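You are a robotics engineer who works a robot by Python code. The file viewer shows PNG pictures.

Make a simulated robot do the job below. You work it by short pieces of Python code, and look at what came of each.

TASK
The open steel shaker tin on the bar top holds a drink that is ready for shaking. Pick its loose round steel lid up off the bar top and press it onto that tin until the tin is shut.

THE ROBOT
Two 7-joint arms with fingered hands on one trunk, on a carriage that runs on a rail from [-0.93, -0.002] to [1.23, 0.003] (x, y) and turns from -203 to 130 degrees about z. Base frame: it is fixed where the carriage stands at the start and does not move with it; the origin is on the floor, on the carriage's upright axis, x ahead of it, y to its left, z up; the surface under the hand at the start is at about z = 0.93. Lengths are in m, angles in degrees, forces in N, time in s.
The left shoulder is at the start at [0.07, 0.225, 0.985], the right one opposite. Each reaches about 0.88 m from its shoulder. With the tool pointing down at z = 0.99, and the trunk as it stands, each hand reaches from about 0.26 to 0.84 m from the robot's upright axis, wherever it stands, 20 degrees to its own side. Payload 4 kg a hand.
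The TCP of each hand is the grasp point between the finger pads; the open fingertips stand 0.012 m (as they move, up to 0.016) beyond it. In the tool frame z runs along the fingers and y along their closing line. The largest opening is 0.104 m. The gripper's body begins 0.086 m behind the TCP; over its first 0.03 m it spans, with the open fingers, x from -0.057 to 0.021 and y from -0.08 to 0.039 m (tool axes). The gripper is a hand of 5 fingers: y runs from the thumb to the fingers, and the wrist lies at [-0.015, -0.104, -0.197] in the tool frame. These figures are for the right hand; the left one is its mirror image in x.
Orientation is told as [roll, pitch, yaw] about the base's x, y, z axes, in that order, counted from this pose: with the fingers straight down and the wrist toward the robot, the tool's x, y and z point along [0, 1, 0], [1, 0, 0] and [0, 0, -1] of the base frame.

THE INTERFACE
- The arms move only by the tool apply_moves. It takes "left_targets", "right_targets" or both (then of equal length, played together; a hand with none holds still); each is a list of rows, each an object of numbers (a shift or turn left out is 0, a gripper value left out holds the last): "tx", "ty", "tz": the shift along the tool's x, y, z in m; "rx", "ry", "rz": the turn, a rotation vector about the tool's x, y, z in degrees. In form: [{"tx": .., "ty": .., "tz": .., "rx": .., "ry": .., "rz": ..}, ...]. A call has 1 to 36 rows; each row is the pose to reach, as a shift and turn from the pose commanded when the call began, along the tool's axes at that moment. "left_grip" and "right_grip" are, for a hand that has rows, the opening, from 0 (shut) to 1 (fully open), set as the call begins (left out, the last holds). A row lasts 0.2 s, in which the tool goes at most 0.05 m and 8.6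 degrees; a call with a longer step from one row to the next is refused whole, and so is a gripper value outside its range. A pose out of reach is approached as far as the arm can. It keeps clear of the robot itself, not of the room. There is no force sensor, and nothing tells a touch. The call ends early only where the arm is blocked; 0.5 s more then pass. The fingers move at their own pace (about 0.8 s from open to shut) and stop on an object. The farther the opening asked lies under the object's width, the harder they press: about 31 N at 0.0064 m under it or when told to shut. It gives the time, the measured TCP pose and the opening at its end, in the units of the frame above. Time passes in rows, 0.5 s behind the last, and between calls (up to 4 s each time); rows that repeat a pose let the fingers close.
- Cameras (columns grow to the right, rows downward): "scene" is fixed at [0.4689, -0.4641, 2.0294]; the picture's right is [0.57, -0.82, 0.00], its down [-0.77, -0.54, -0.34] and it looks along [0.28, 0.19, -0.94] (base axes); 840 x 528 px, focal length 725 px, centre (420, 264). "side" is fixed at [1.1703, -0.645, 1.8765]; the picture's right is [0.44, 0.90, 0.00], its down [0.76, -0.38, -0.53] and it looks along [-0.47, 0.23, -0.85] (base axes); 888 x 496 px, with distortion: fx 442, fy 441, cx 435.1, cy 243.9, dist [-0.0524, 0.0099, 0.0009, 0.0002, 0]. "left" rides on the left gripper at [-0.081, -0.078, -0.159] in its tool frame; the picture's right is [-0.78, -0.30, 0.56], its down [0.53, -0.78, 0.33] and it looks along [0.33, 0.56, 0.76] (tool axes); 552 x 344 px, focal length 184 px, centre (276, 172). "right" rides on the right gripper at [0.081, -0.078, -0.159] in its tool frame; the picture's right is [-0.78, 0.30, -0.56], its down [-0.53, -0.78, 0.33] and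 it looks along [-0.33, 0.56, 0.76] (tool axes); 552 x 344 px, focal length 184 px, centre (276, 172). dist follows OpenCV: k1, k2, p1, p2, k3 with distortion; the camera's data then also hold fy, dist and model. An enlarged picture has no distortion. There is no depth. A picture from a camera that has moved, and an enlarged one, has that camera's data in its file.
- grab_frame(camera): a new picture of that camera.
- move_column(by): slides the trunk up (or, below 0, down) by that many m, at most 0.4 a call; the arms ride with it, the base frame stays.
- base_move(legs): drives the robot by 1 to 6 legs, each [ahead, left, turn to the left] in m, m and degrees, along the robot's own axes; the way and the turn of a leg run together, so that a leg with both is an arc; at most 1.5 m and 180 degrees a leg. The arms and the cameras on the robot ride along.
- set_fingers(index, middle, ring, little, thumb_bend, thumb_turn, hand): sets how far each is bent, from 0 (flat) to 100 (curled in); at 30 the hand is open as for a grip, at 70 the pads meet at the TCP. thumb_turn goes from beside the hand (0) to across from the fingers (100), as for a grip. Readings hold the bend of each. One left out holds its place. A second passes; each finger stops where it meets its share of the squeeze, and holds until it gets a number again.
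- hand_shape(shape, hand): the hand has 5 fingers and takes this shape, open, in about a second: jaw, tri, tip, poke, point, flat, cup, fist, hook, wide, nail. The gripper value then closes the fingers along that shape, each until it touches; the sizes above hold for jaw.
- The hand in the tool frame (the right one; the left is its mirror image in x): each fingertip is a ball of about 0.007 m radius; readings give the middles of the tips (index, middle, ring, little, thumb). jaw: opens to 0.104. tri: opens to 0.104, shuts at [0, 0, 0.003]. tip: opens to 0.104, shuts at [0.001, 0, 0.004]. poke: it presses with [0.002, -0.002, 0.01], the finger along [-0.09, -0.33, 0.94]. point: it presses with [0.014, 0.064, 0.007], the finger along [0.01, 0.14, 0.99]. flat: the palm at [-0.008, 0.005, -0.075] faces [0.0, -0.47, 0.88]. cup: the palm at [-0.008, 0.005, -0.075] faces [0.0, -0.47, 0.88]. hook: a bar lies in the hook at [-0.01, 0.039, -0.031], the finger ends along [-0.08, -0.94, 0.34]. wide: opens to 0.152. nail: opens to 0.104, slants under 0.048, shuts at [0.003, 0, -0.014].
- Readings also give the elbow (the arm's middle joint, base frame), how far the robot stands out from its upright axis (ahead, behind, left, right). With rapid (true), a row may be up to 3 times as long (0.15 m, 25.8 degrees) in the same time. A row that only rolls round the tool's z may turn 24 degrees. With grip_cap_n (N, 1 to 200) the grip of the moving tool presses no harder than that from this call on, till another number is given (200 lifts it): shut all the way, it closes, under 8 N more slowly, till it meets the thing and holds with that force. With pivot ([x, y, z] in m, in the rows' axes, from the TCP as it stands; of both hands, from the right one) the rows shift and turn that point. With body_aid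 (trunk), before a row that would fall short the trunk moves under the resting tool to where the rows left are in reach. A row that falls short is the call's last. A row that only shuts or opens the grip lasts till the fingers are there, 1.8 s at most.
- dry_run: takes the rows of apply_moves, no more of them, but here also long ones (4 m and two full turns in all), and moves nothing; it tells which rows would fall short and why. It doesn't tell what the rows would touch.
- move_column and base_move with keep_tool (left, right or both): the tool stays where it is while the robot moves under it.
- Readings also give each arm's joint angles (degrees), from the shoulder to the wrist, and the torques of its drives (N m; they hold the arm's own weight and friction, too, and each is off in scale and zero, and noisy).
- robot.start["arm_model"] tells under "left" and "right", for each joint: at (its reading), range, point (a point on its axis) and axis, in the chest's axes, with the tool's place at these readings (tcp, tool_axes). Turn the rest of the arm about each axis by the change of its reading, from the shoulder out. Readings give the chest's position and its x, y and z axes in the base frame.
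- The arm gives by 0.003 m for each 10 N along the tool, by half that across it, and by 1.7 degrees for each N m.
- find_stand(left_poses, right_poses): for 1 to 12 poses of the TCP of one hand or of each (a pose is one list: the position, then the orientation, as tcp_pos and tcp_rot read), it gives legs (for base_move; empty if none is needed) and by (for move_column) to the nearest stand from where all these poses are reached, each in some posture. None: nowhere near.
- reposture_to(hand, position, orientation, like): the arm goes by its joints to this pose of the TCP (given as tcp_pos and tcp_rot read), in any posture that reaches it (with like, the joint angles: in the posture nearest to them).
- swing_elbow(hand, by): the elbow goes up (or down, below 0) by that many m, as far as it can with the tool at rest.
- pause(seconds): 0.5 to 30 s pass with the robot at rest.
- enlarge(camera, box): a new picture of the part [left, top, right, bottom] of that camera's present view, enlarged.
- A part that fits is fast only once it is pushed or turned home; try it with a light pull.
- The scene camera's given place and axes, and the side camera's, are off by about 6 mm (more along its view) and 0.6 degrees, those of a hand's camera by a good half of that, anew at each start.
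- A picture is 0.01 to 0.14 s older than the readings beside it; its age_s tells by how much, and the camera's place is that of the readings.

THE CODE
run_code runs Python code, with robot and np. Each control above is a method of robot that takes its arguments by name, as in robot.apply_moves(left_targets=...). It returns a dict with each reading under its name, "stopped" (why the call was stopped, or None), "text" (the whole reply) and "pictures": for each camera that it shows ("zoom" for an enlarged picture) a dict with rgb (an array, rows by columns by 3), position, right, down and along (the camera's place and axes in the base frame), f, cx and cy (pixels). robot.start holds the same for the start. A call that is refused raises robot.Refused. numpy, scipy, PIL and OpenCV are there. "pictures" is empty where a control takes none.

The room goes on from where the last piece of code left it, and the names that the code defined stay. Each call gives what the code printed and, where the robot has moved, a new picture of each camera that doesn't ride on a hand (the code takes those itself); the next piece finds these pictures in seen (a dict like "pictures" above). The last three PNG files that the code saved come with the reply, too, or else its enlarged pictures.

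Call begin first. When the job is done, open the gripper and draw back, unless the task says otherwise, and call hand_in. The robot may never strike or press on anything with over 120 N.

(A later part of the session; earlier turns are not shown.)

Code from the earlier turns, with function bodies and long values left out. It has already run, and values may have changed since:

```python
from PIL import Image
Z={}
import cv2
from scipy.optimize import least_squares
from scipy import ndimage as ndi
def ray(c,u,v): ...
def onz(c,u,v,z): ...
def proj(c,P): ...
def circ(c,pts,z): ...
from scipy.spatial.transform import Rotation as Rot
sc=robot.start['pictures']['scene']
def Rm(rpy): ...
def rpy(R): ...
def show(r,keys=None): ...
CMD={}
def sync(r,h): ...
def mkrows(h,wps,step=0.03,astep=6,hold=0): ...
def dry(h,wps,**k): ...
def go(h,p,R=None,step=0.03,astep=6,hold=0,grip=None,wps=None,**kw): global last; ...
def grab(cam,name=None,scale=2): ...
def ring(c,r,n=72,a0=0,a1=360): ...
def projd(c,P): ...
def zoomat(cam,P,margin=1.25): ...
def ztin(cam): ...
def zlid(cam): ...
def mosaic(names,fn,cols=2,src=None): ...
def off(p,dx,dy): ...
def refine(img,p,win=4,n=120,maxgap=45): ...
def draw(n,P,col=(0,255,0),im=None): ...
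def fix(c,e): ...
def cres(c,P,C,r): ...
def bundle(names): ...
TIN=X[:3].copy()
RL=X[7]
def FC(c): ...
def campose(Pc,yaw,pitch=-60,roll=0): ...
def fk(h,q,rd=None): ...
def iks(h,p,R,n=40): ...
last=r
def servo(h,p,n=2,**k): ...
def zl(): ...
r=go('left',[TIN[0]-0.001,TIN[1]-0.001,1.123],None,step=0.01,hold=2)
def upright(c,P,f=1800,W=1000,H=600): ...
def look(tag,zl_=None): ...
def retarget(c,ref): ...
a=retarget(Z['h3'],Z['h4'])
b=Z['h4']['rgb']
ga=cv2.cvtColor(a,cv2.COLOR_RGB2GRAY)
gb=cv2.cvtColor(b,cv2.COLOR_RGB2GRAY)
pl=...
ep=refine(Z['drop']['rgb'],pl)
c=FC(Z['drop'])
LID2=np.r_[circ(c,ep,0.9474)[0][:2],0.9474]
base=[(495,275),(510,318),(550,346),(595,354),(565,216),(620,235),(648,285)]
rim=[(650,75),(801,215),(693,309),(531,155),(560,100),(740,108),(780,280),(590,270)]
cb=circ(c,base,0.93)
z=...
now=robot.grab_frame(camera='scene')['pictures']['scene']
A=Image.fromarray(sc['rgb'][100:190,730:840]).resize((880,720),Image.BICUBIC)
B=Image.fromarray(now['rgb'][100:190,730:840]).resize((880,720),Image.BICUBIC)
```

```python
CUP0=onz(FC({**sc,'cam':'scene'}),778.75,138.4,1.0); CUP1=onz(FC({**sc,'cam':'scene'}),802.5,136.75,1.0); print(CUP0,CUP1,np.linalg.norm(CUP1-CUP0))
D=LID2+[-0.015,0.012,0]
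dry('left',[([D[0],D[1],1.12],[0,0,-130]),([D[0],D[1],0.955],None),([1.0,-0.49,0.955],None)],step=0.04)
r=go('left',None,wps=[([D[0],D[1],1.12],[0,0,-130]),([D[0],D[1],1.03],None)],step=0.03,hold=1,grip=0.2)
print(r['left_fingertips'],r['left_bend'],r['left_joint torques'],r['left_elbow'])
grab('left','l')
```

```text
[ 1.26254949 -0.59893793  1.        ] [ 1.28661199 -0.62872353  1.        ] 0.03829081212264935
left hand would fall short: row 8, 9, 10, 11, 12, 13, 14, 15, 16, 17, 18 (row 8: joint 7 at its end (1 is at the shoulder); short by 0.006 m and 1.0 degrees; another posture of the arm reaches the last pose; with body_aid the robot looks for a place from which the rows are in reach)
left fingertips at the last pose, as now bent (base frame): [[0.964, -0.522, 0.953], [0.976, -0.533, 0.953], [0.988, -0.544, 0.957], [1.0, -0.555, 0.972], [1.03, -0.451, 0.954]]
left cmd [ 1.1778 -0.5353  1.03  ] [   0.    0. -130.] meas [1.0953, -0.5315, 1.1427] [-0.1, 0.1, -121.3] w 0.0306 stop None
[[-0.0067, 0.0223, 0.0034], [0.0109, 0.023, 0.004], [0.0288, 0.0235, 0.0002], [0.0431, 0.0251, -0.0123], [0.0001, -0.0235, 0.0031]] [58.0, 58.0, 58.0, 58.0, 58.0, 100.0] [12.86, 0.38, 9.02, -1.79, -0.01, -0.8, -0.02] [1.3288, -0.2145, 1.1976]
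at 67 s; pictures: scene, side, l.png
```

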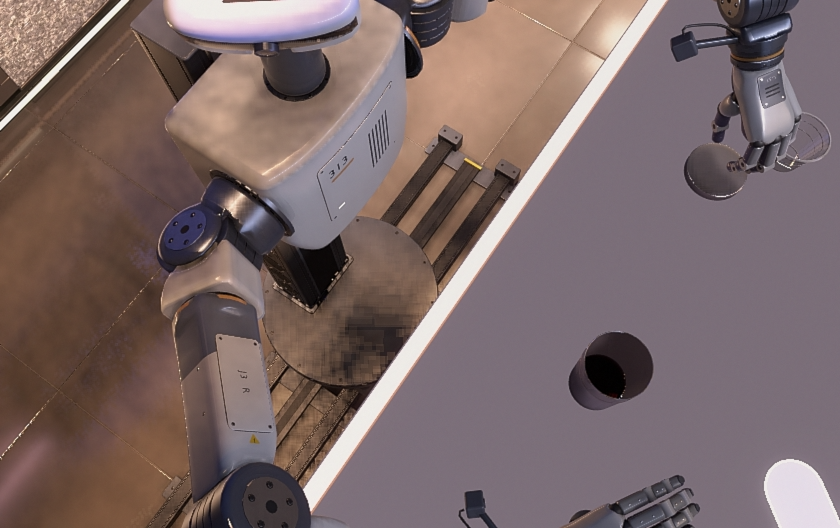

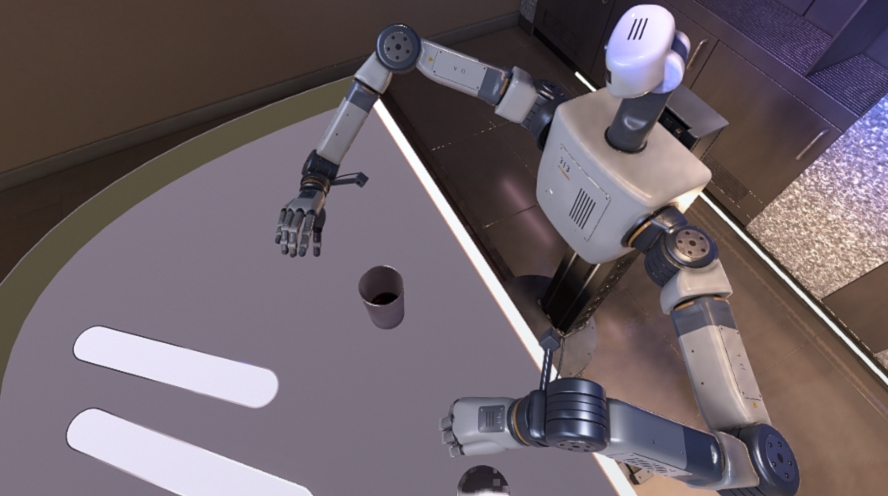

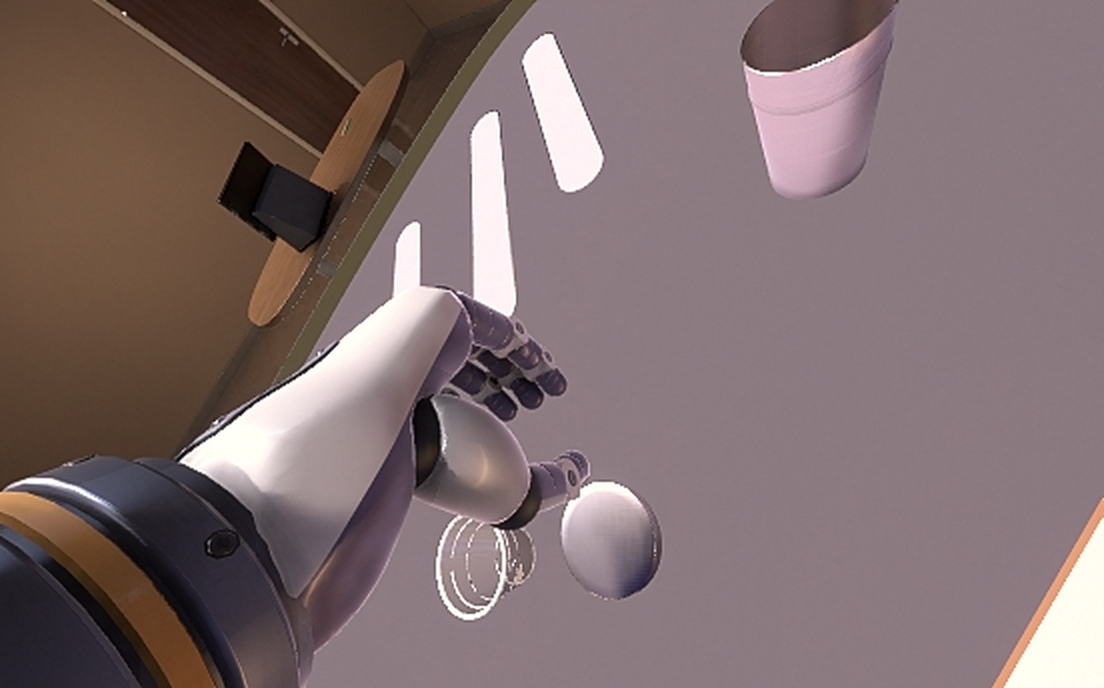

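```python
print(last['text'])
sync(last,'left')
_go=go
def go(h,*a,**k):
    r=_go(h,*a,**k)
    if 'short' in r['text']:
        print('SHORT:',[l for l in r['text'].split('\n') if 'short' in l]); sync(r,h); raise RuntimeError('short')
    return r
for yw in [-95,-105]:
    dry('left',[([1.095,-0.53,1.14],[0,0,yw]),([D[0],D[1],1.08],None),([D[0],D[1],0.955],None),([1.0,-0.49,0.955],None)],step=0.04)
```

```text
time_s: 66.7
left_tcp_pos: [1.0953, -0.5315, 1.1427]
left_tcp_rot: [-0.1, 0.1, -121.3]
left_width: 0.0306
left_shape: wide
left_bend: [58.0, 58.0, 58.0, 58.0, 58.0, 100.0]
left_fingertips: [[-0.0067, 0.0223, 0.0034], [0.0109, 0.023, 0.004], [0.0288, 0.0235, 0.0002], [0.0431, 0.0251, -0.0123], [0.0001, -0.0235, 0.0031]]
left_joint angles: [86.7, 66.4, -60.4, 105.2, -88.7, 79.4, -172.4]
left_joint torques: [12.86, 0.38, 9.02, -1.79, -0.01, -0.8, -0.02]
left_elbow: [1.3288, -0.2145, 1.1976]
left hand out of reach, approached as far as the arm can: row 12 (row 12: joint 7 at its end (1 is at the shoulder); short by 0.026 m and 3.0 degrees)
right_tcp_pos: [0.6423, -0.6686, 1.0949]
right_tcp_rot: [0.6, -60.3, -30.2]
right_width: 0.1039
right_shape: jaw
right_bend: [30.0, 30.0, 30.0, 30.0, 30.0, 97.0]
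right_fingertips: [[0.0056, 0.0578, 0.0034], [-0.0115, 0.0589, 0.0041], [-0.0278, 0.059, -0.0002], [-0.0427, 0.0568, -0.0188], [-0.0002, -0.0588, 0.0017]]
right_joint angles: [-65.4, 140.4, 28.1, 81.5, 74.2, 58.8, 36.2]
right_joint torques: [19.46, 2.26, 6.24, -2.79, 0.52, 0.89, 0.08]
right_elbow: [0.3675, -0.3232, 1.2911]
left joints allow a turn about the tool's z of: [0.0, -350.0]
trunk travel left (down, up): [-0.699, 0.241]
robot x, y, heading: [0.7997, 0.0018, -89.5]
stands out: [0.721, 0.228, 0.652, 1.949]
chest position: [0.7984, 0.0027, 1.1965]
chest axes: [[0.0089, -1.0, 0.0], [1.0, 0.0089, 0.0], [0.0, 0.0, 1.0]]
every row is in reach
left fingertips at the last pose, as now bent (base frame): [[0.994, -0.511, 0.951], [1.011, -0.514, 0.951], [1.028, -0.515, 0.955], [1.043, -0.518, 0.967], [1.004, -0.467, 0.952]]
every row is in reach
left fingertips at the last pose, as now bent (base frame): [[0.991, -0.509, 0.951], [1.007, -0.515, 0.951], [1.023, -0.519, 0.955], [1.037, -0.525, 0.967], [1.008, -0.468, 0.952]]
at 67 s; pictures: scene, side
```

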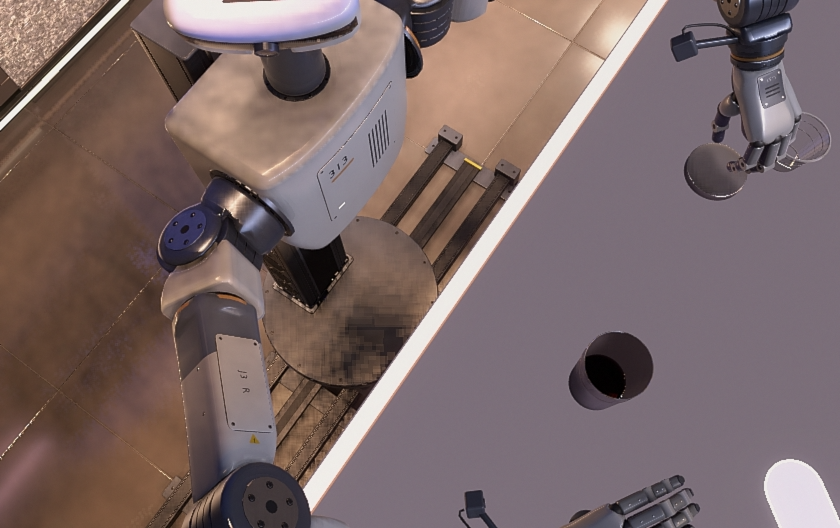

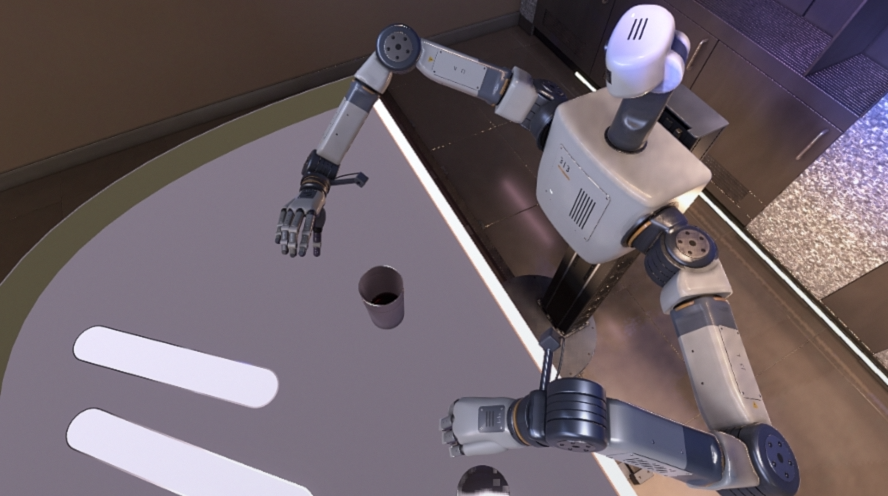

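```python
r=go('left',[1.095,-0.53,1.14],[0,0,-100],hold=1)
print(r['left_joint angles'])
r=go('left',None,wps=[([D[0],D[1],1.08],None),([D[0],D[1],1.02],None)],step=0.025,hold=1)
print(r['left_joint angles'],r['left_joint torques'],r['left_elbow'])
grab('left','l')
```

```text
left cmd [ 1.095 -0.53   1.14 ] [   0.    0. -100.] meas [1.096, -0.529, 1.1406] [0.0, -0.2, -100.0] w 0.0306 stop None
[88.4, 66.0, -62.3, 111.8, -101.8, 83.9, -146.4]
left cmd [ 1.1778 -0.5353  1.02  ] [   0.    0. -100.] meas [1.1791, -0.5345, 1.0201] [0.0, -0.2, -100.1] w 0.0306 stop None
[72.4, 78.2, -66.4, 109.7, -104.7, 62.4, -157.4] [10.38, 4.54, 9.6, -0.6, -0.23, -0.88, 0.03] [1.3521, -0.148, 1.1778]
at 70 s; pictures: scene, side, l.png
```

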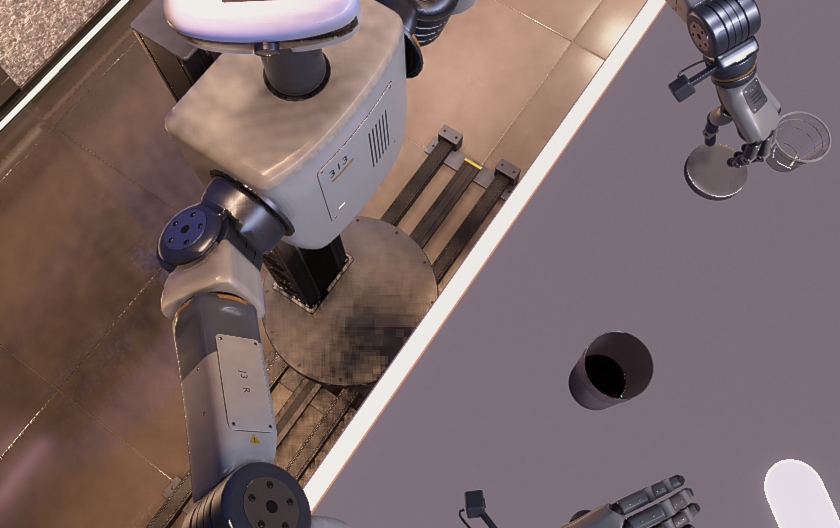

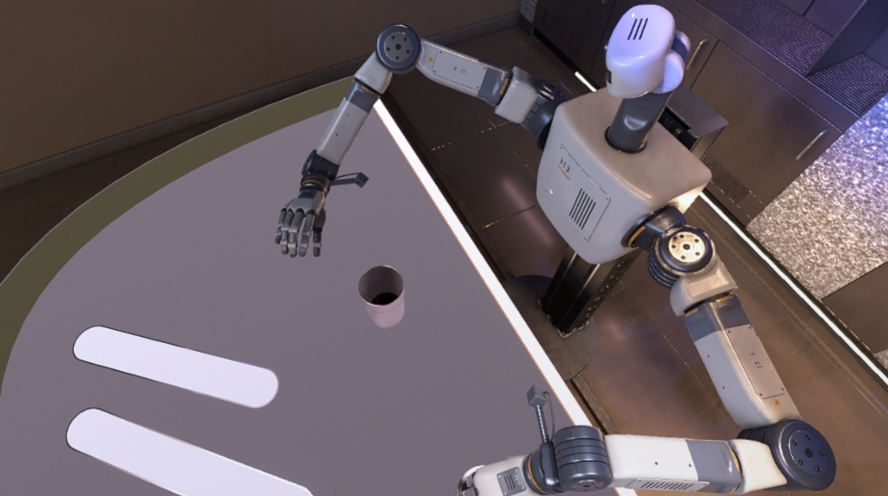

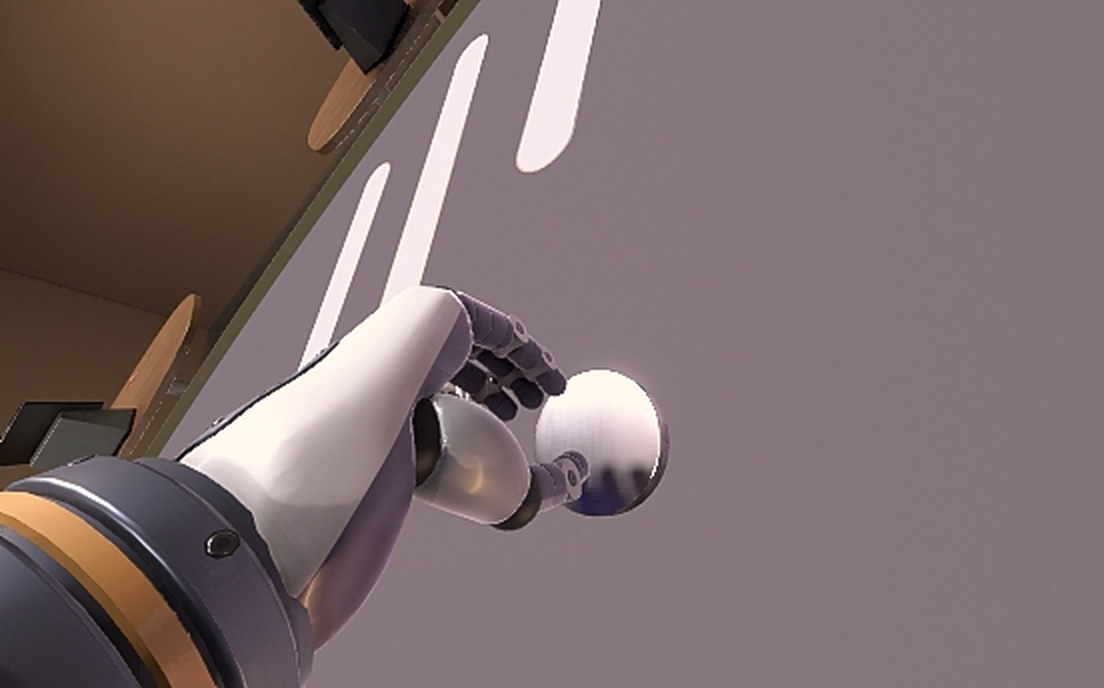

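```python
def jac(h,q):
    p0,R0_,_=fk(h,q); J=np.zeros((6,7))
    for i in range(7):
        d=np.array(q,float); d[i]+=0.01; p1,R1,_=fk(h,d)
        J[:3,i]=(p1-p0)/np.radians(0.01); J[3:,i]=Rot.from_matrix(R1@R0_.T).as_rotvec()/np.radians(0.01)
    return J
def force(r,r0,h='left'):
    J=jac(h,r[h+'_joint angles']); dt=np.array(r[h+'_joint torques'])-np.array(r0[h+'_joint torques'])
    W=1/np.array([.3,.3,.25,.25,.08,.08,.05])
    A=np.vstack([J.T*W[:,None],np.hstack([np.zeros((3,3)),np.eye(3)/0.15])]); b=np.r_[-dt*W,0,0,0]
    return np.linalg.lstsq(A,b,rcond=None)[0].round(2)
r=go('left',[D[0],D[1],0.968],None,step=0.015,hold=1)
r0=go('left',[D[0],D[1],0.963],None,step=0.005,hold=1)
for z in [0.960,0.958,0.9565,0.955,0.9535]:
    r=go('left',[D[0],D[1],z],None,hold=1); F=force(r,r0); print('  F',F)
    if F[2]>3.5: break
grab('left','l')
```

```text
left cmd [ 1.1778 -0.5353  0.968 ] [   0.    0. -100.] meas [1.1795, -0.5346, 0.9678] [0.0, -0.2, -100.1] w 0.0306 stop None
left cmd [ 1.1778 -0.5353  0.963 ] [   0.    0. -100.] meas [1.1788, -0.5358, 0.964] [0.0, -0.2, -100.1] w 0.0306 stop None
left cmd [ 1.1778 -0.5353  0.96  ] [   0.    0. -100.] meas [1.1785, -0.5352, 0.9603] [0.0, -0.2, -100.1] w 0.0306 stop None
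  F [ 0.16 -0.12  0.27  0.06  0.01 -0.08]
left cmd [ 1.1778 -0.5353  0.958 ] [   0.    0. -100.] meas [1.1794, -0.5364, 0.9577] [0.0, -0.2, -100.1] w 0.0305 stop None
  F [-0.35 -1.39 -0.63  0.01 -0.    0.04]
left cmd [ 1.1778 -0.5353  0.9565] [   0.    0. -100.] meas [1.1805, -0.5348, 0.9583] [0.0, -0.3, -100.1] w 0.031 stop None
  F [-0.46 -2.63  1.73  0.15 -0.08  0.07]
left cmd [ 1.1778 -0.5353  0.955 ] [   0.    0. -100.] meas [1.1804, -0.535, 0.9582] [0.1, -0.2, -100.1] w 0.0311 stop None
  F [ 0.53 -1.04  4.26  0.04  0.05 -0.03]
at 74 s; pictures: scene, side, l.png
```

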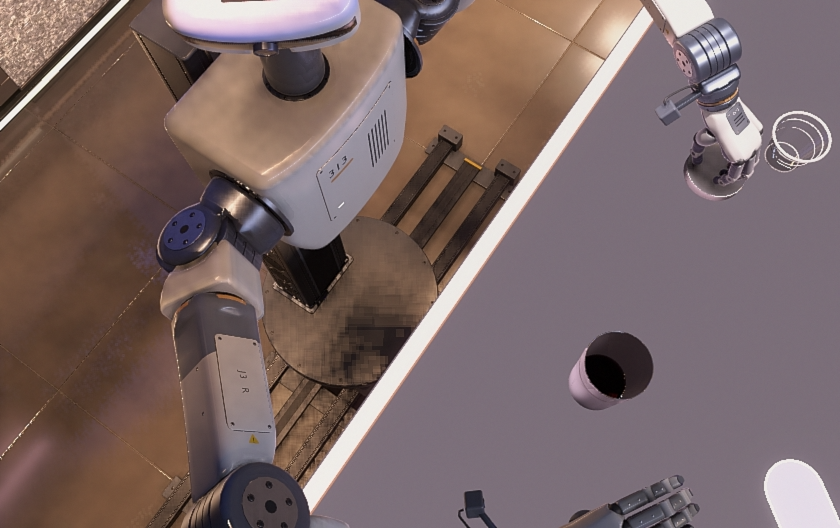

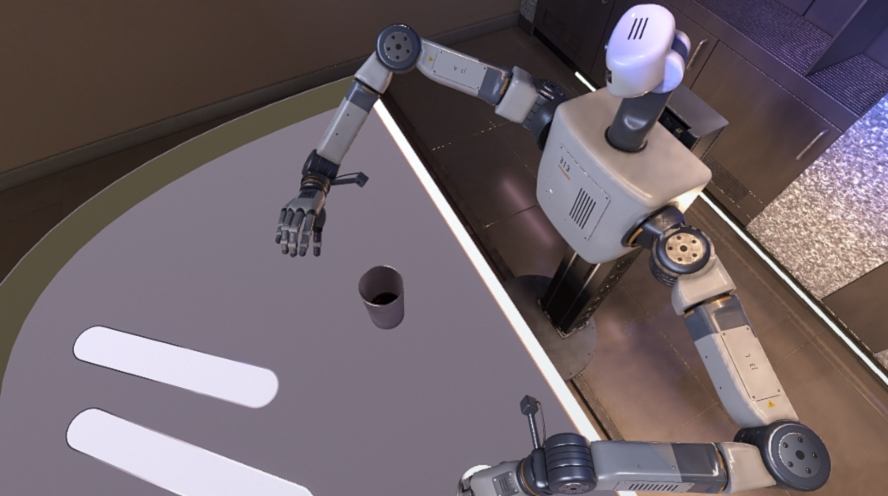

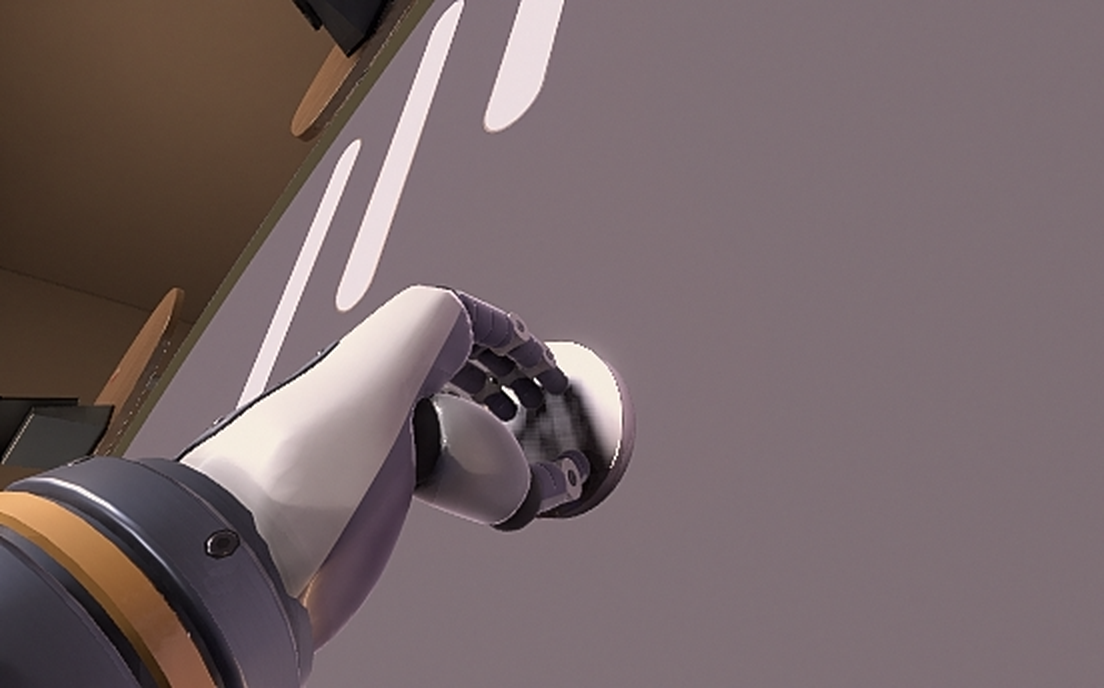

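```python
r=go('left',[D[0]-0.04,D[1]+0.01,0.955],None,step=0.008,hold=1); print(force(r,r0))
grab('left','l')
```

```text
left cmd [ 1.1378 -0.5253  0.955 ] [   0.    0. -100.] meas [1.1402, -0.5258, 0.9574] [0.0, -0.1, -100.0] w 0.033 stop None
[ 1.81 -0.39  5.02 -0.02  0.13 -0.04]
at 76 s; pictures: scene, side, l.png
```

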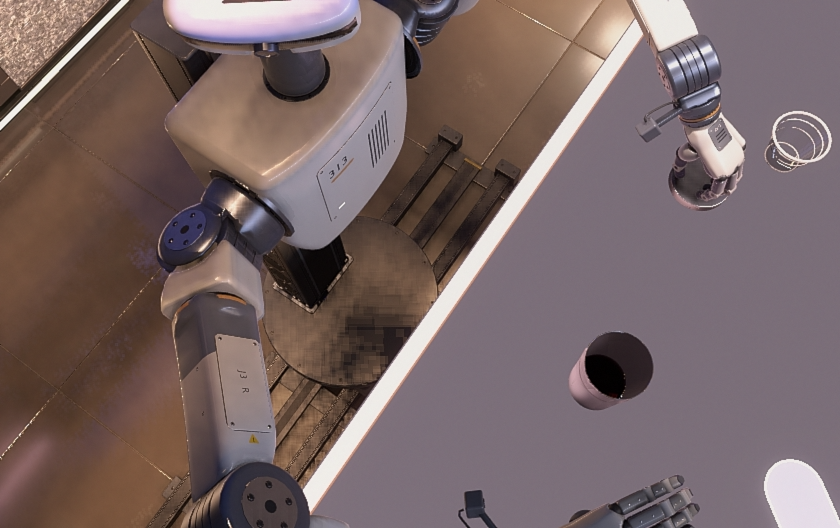

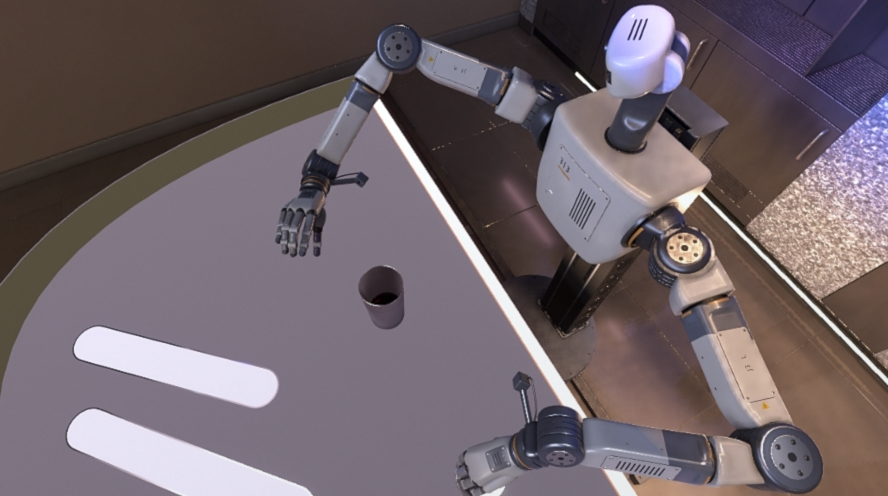

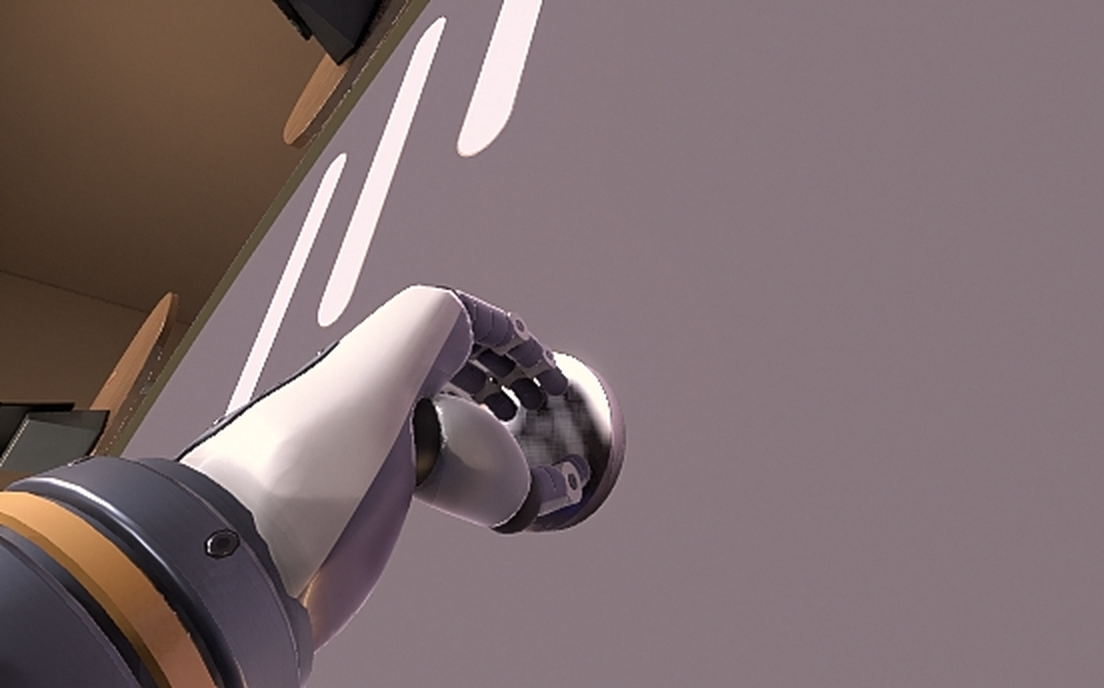

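```python
r=go('left',[D[0]-0.09,D[1]+0.02,0.9545],None,step=0.006,hold=1); print(force(r,r0))
grab('left','l')
```

```text
left cmd [ 1.0878 -0.5153  0.9545] [   0.    0. -100.] meas [1.091, -0.5159, 0.9581] [0.0, -0.1, -100.0] w 0.0319 stop None
[ 1.85 -1.39  5.34  0.19  0.22 -0.2 ]
at 78 s; pictures: scene, side, l.png
```

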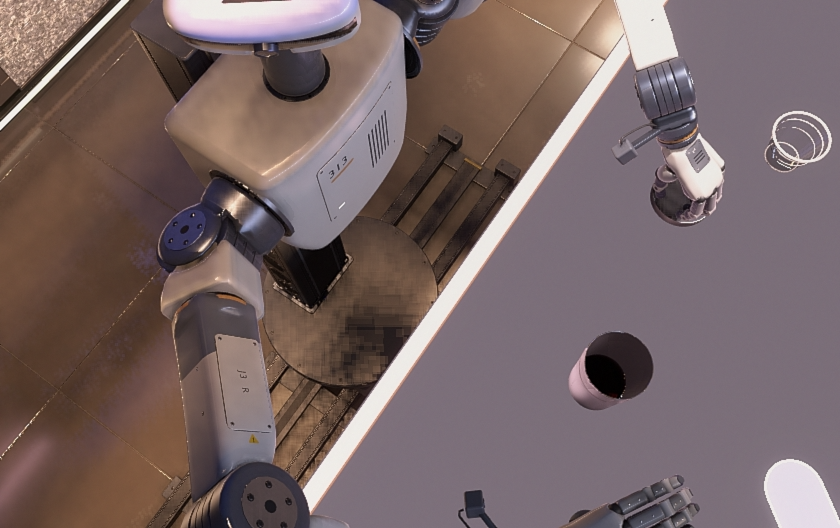

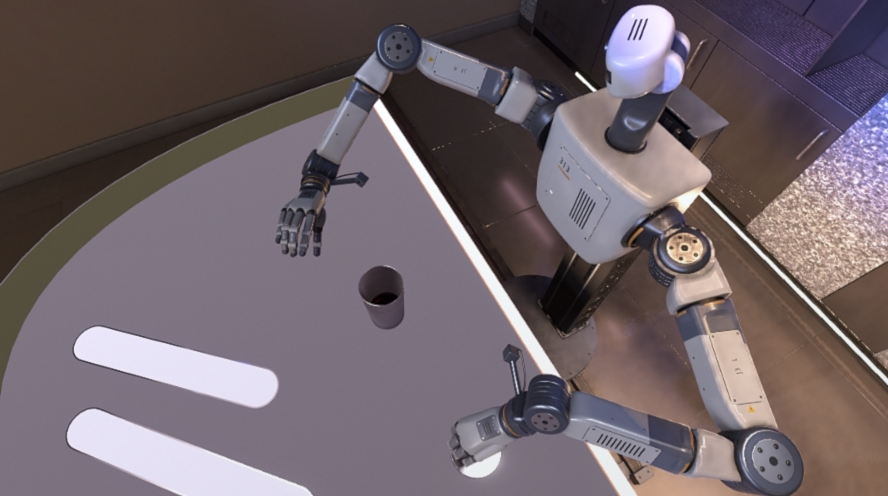

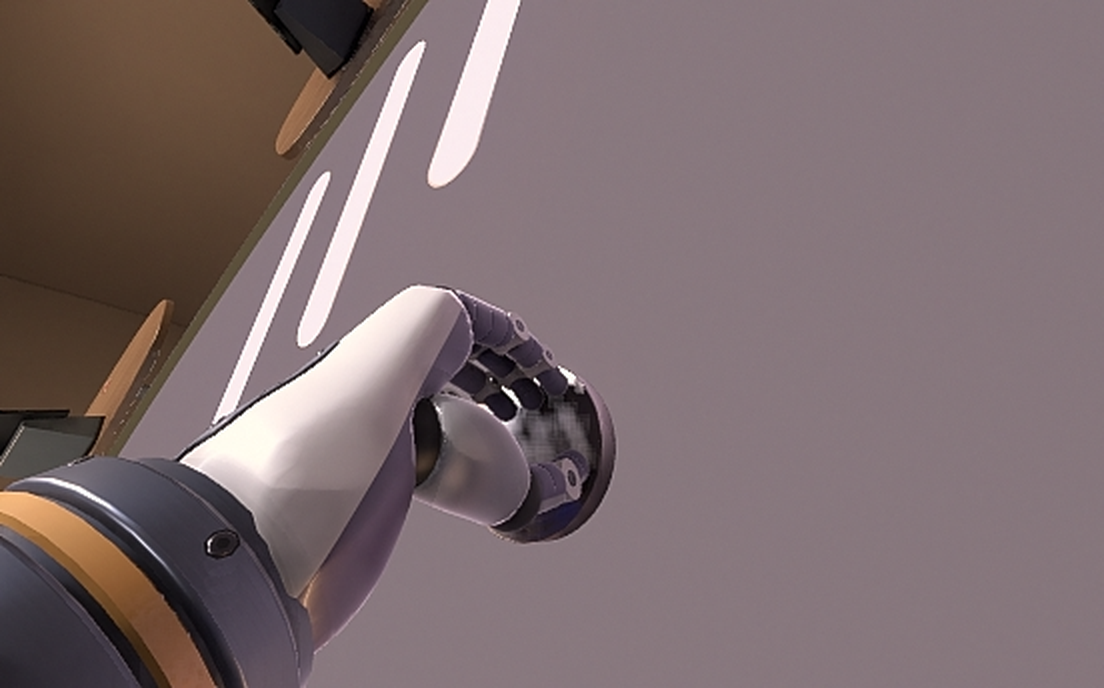

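```python
go('left',CMD['left'][0]+[0,0,0.03],None,step=0.01)
go('left',[1.12,-0.525,1.03],[0,0,-90],hold=2,grip=0.75)
def autocirc(c,C,r,win=8,mask=None,n=120,it=3):
    c2=FC(c); C=np.array(C,float); g=ndi.gaussian_filter(c['rgb'].astype(float),(0.8,0.8,0))
    for k in range(it):
        Ep=proj(c2,ring(C,r,n)); N=proj(c2,ring(C,r+0.001,n))-Ep; N/=np.linalg.norm(N,axis=1)[:,None]
        s=np.arange(-win,win+.01,.25); out=[]
        for i,(e,nn) in enumerate(zip(Ep,N)):
            if mask is not None and not mask(i*360/n): continue
            Q=e+s[:,None]*nn
            if Q.min()<1 or Q[:,0].max()>g.shape[1]-2 or Q[:,1].max()>g.shape[0]-2: continue
            pr=np.stack([ndi.map_coordinates(g[...,j],[Q[:,1],Q[:,0]],order=1) for j in range(3)],1)
            gr=np.linalg.norm(np.gradient(pr,axis=0),axis=1); j=gr.argmax()
            if gr[j]>0.8: out.append(Q[j])
        out=np.array(out)
        rr=least_squares(lambda x:cres(c2,out,np.r_[x,C[2]],r),C[:2],loss='cauchy',f_scale=0.0004,x_scale=0.001); C[:2]=rr.x
        win=max(4,win/2)
    return C,out,np.median(np.abs(rr.fun))
g0=onz(FC({**sc,'cam':'scene'}),682,194,0.9474)
Z['n_s']=zoomat('scene',ring(g0,0.06),1.1); Z['n_l']=zoomat('left',ring(g0,0.06),1.1)
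ims=[]
for n in ['n_s','n_l']:
    C,o,e=autocirc(Z[n],g0,RL,win=20,it=4); print(n,C.round(4),e); ims.append(draw(n,proj(FC(Z[n]),ring(C,RL))))
mosaic(ims,'m.png')
```

```text
left cmd [ 1.0878 -0.5153  0.9845] [   0.    0. -100.] meas [1.0898, -0.5147, 0.9856] [-0.1, -0.1, -100.0] w 0.0325 stop None
left cmd [ 1.12  -0.525  1.03 ] [  0.   0. -90.] meas [1.1208, -0.5249, 1.0307] [-0.1, -0.2, -89.9] w 0.1145 stop None
n_s [ 1.1194 -0.5227  0.9474] 0.00039426906042962576
n_l [ 1.1198 -0.5215  0.9474] 0.00012241043594758
at 80 s; pictures: scene, side, m.png
```

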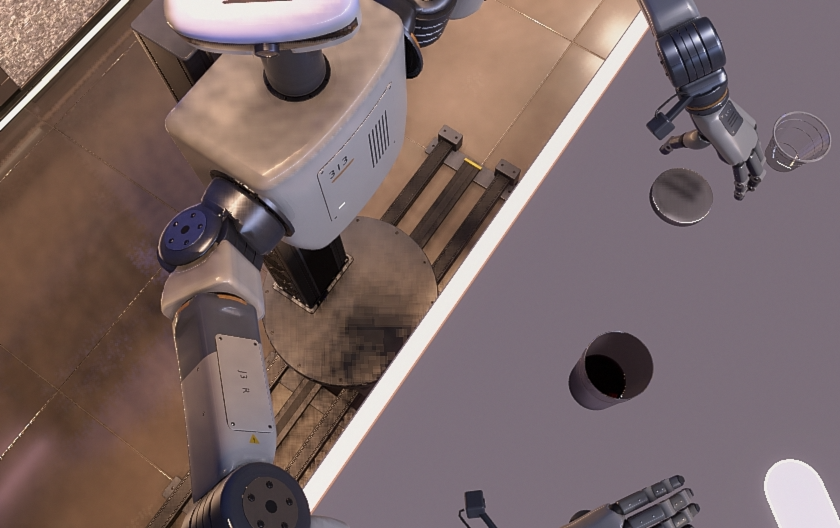

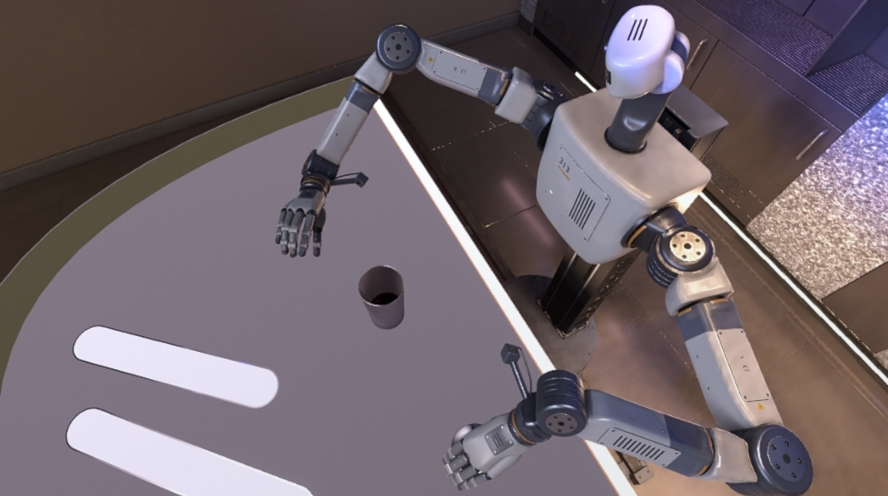

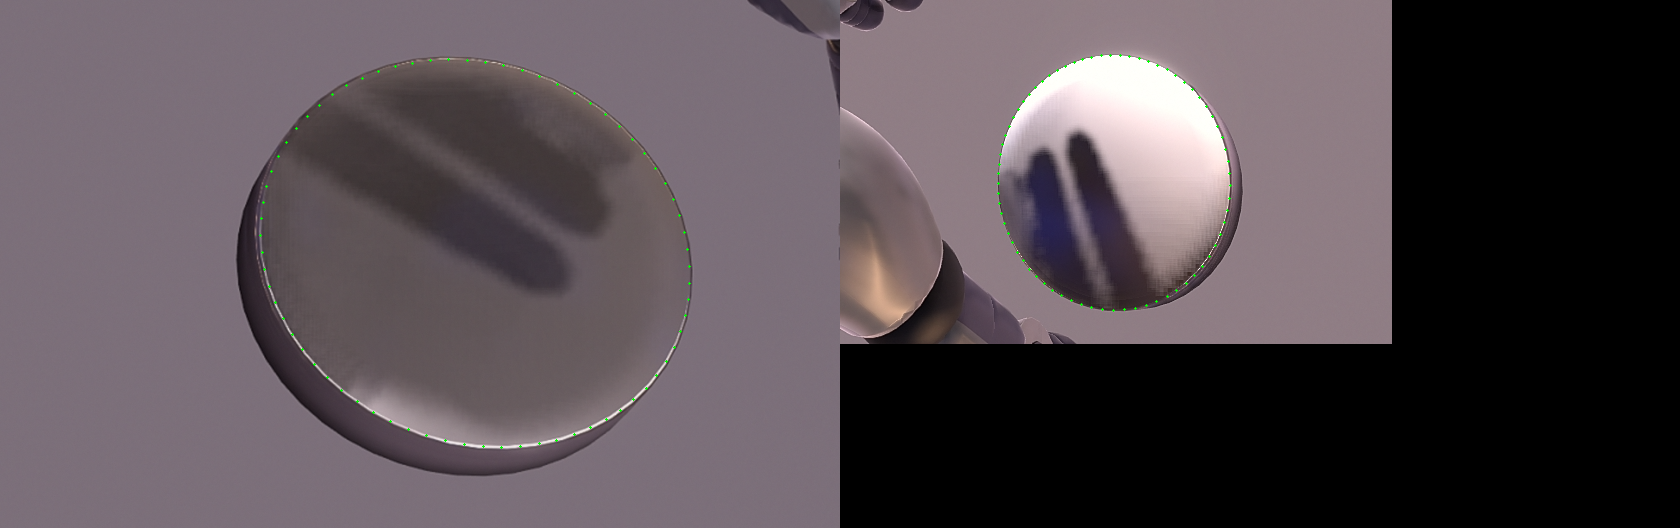

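```python
LID3=np.array([1.1195,-0.522,0.9474])
p=np.array([LID3[0]-0.004-0.0008,LID3[1],0.9412])
go('left',p+[0,0,0.02],None,step=0.015,hold=1)
go('left',p,None,step=0.005,hold=1)
go('left',p,None,hold=2,grip=0.68)
r=go('left',p,None,hold=6,grip=0.5,grip_cap_n=8)
print(r['left_fingertips'],r['left_bend'])
Z['g0']=zl()
r=go('left',p+[0,0,0.004],None,step=0.002,hold=2)
print(r['left_fingertips'],r['left_bend'])
Z['g1']=zl()
r=robot.pause(seconds=5); last=r
print(r['left_width'],r['left_fingertips'],r['left_bend'])
Z['g2']=zl()
def diffim(a,b,fn='d.png',crop=(20,344,100,430),s=3):
    ga=cv2.cvtColor(Z[a]['rgb'],cv2.COLOR_RGB2GRAY); gb=cv2.cvtColor(Z[b]['rgb'],cv2.COLOR_RGB2GRAY)
    im=Image.fromarray(np.stack([ga,gb,gb],2)[crop[0]:crop[1],crop[2]:crop[3]]); im.resize((im.width*s,im.height*s),Image.LANCZOS).save(fn)
diffim('g0','g2')
mosaic(['g0','g1','g2'],'m.png',cols=3)
```

```text
left cmd [ 1.1147 -0.522   0.9612] [  0.   0. -90.] meas [1.1182, -0.5226, 0.9591] [-0.1, -0.2, -89.9] w 0.1144 stop None
left cmd [ 1.1147 -0.522   0.9412] [  0.   0. -90.] meas [1.1171, -0.5217, 0.9419] [0.0, -0.2, -90.0] w 0.1144 stop None
left cmd [ 1.1147 -0.522   0.9412] [  0.   0. -90.] meas [1.1165, -0.5235, 0.9432] [0.0, -0.3, -89.9] w 0.0989 stop None
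left cmd [ 1.1147 -0.522   0.9412] [  0.   0. -90.] meas [1.1169, -0.5216, 0.9431] [-0.1, 0.1, -89.9] w 0.0947 stop None
[[-0.0064, 0.0537, 0.004], [0.0105, 0.0543, 0.0039], [0.0284, 0.0494, -0.0003], [0.0431, 0.0496, -0.0147], [-0.0001, -0.0574, 0.0038]] [34.0, 34.0, 38.0, 39.0, 32.0, 98.0]
left cmd [ 1.1147 -0.522   0.9452] [  0.   0. -90.] meas [1.1165, -0.521, 0.9456] [-0.1, 0.0, -89.9] w 0.0943 stop None
[[-0.0064, 0.0537, 0.004], [0.0105, 0.0543, 0.0039], [0.0284, 0.0494, -0.0003], [0.0431, 0.0496, -0.0147], [-0.0001, -0.0574, 0.0038]] [34.0, 34.0, 39.0, 39.0, 32.0, 98.0]
0.0941 [[-0.0054, 0.0539, 0.0039], [0.0105, 0.0543, 0.0039], [0.0283, 0.0484, 0.0005], [0.0431, 0.0496, -0.0147], [0.0001, -0.0565, 0.0022]] [34.0, 34.0, 38.0, 39.0, 32.0, 98.0]
at 91 s; pictures: scene, side, d.png, m.png
```

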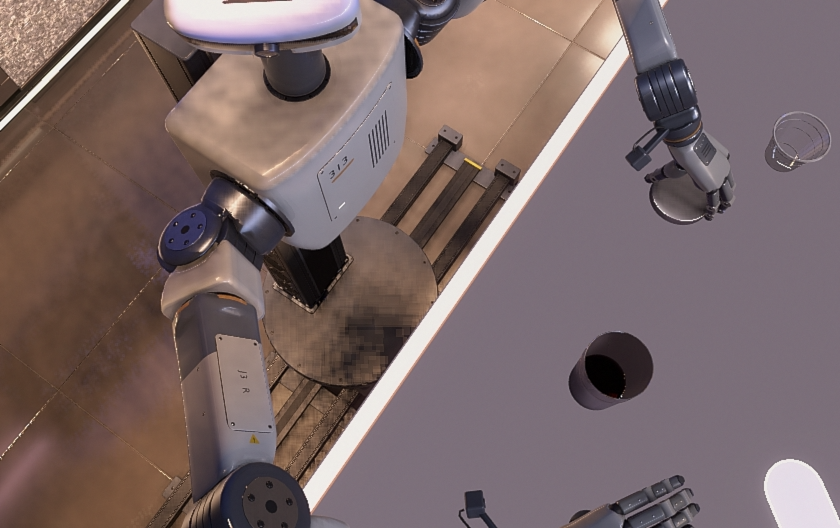

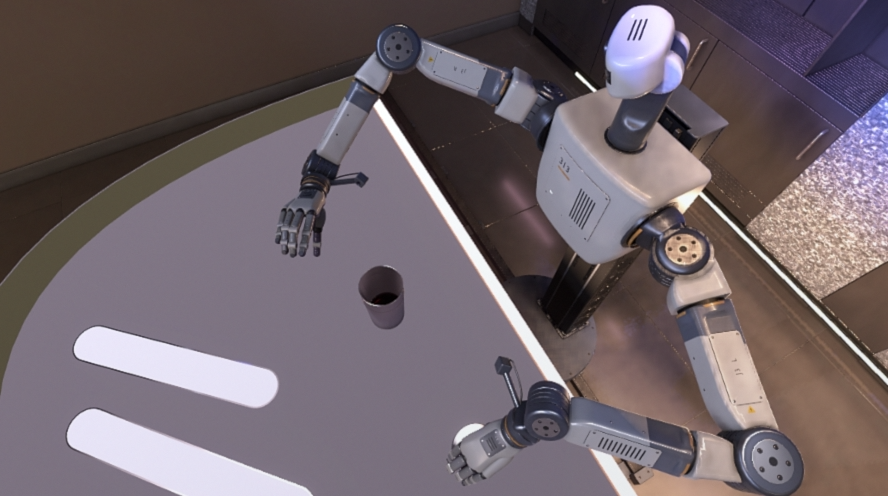

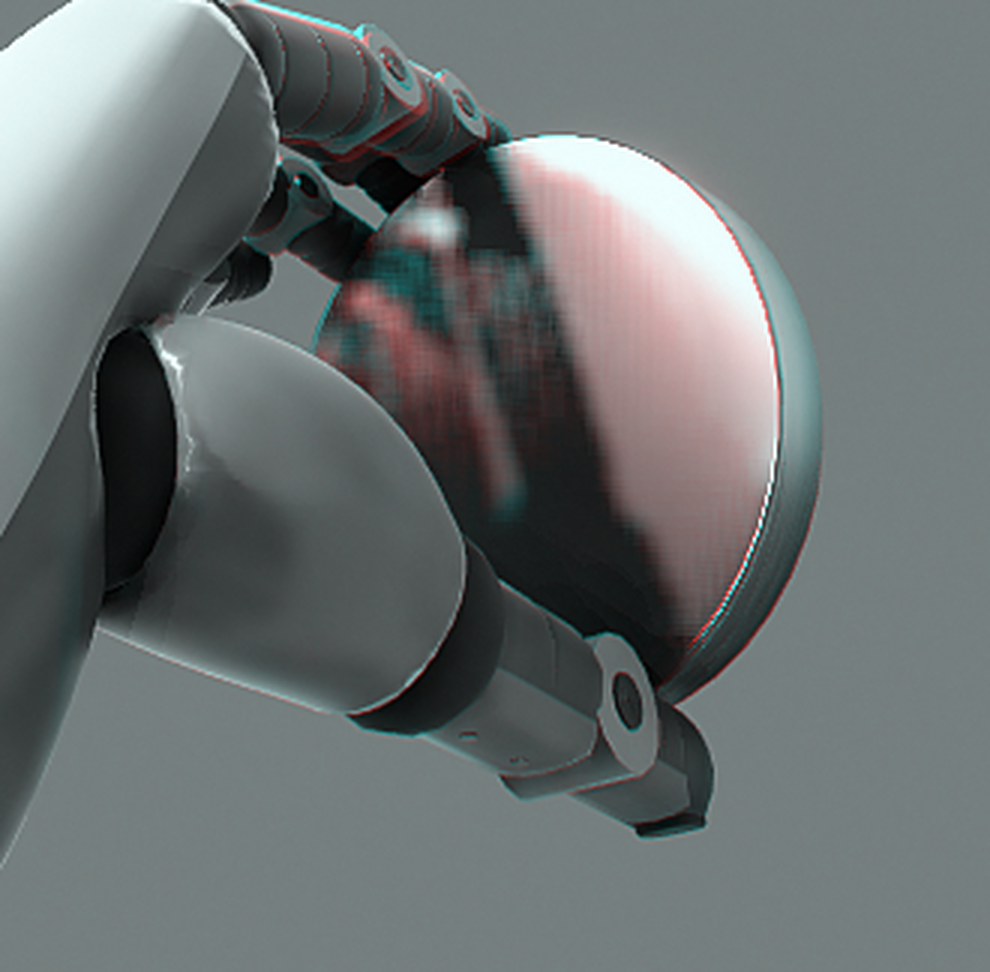

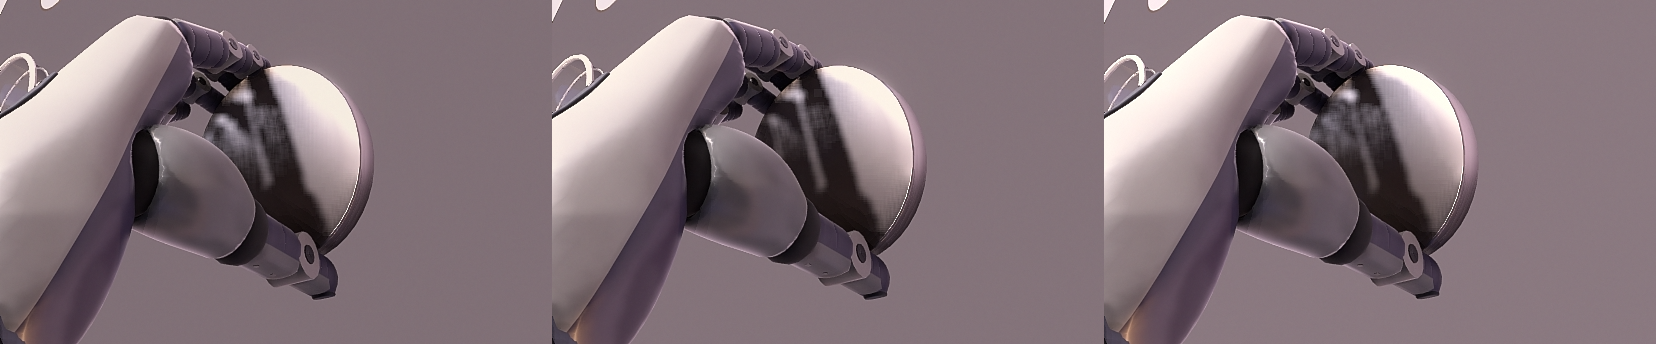

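```python
r=go('left',None,wps=[(p+[0,0,0.006],None),([0.96,-0.45,0.9472],None)],step=0.01,hold=2)
print(r['left_fingertips'],r['left_bend'])
Z['g3']=zl(); diffim('g2','g3')
tp=np.array(r['left_tcp_pos'])
Z['g3s']=zoomat('scene',ring(tp,0.075),1.1)
Z['g3d']=zoomat('side',ring(tp,0.075),1.1)
mosaic(['g3s','g3d'],'s.png',cols=1)
grab('right','r')
```

```text
left cmd [ 0.96   -0.45    0.9472] [  0.   0. -90.] meas [0.9608, -0.45, 0.9472] [0.0, -0.1, -89.9] w 0.0924 stop None
[[-0.0056, 0.054, 0.0047], [0.0116, 0.0535, 0.0046], [0.0263, 0.049, 0.0007], [0.0431, 0.0496, -0.0147], [0.0001, -0.0565, 0.0022]] [34.0, 34.0, 38.0, 39.0, 34.0, 98.0]
at 96 s; pictures: scene, side, d.png, s.png, r.png
```

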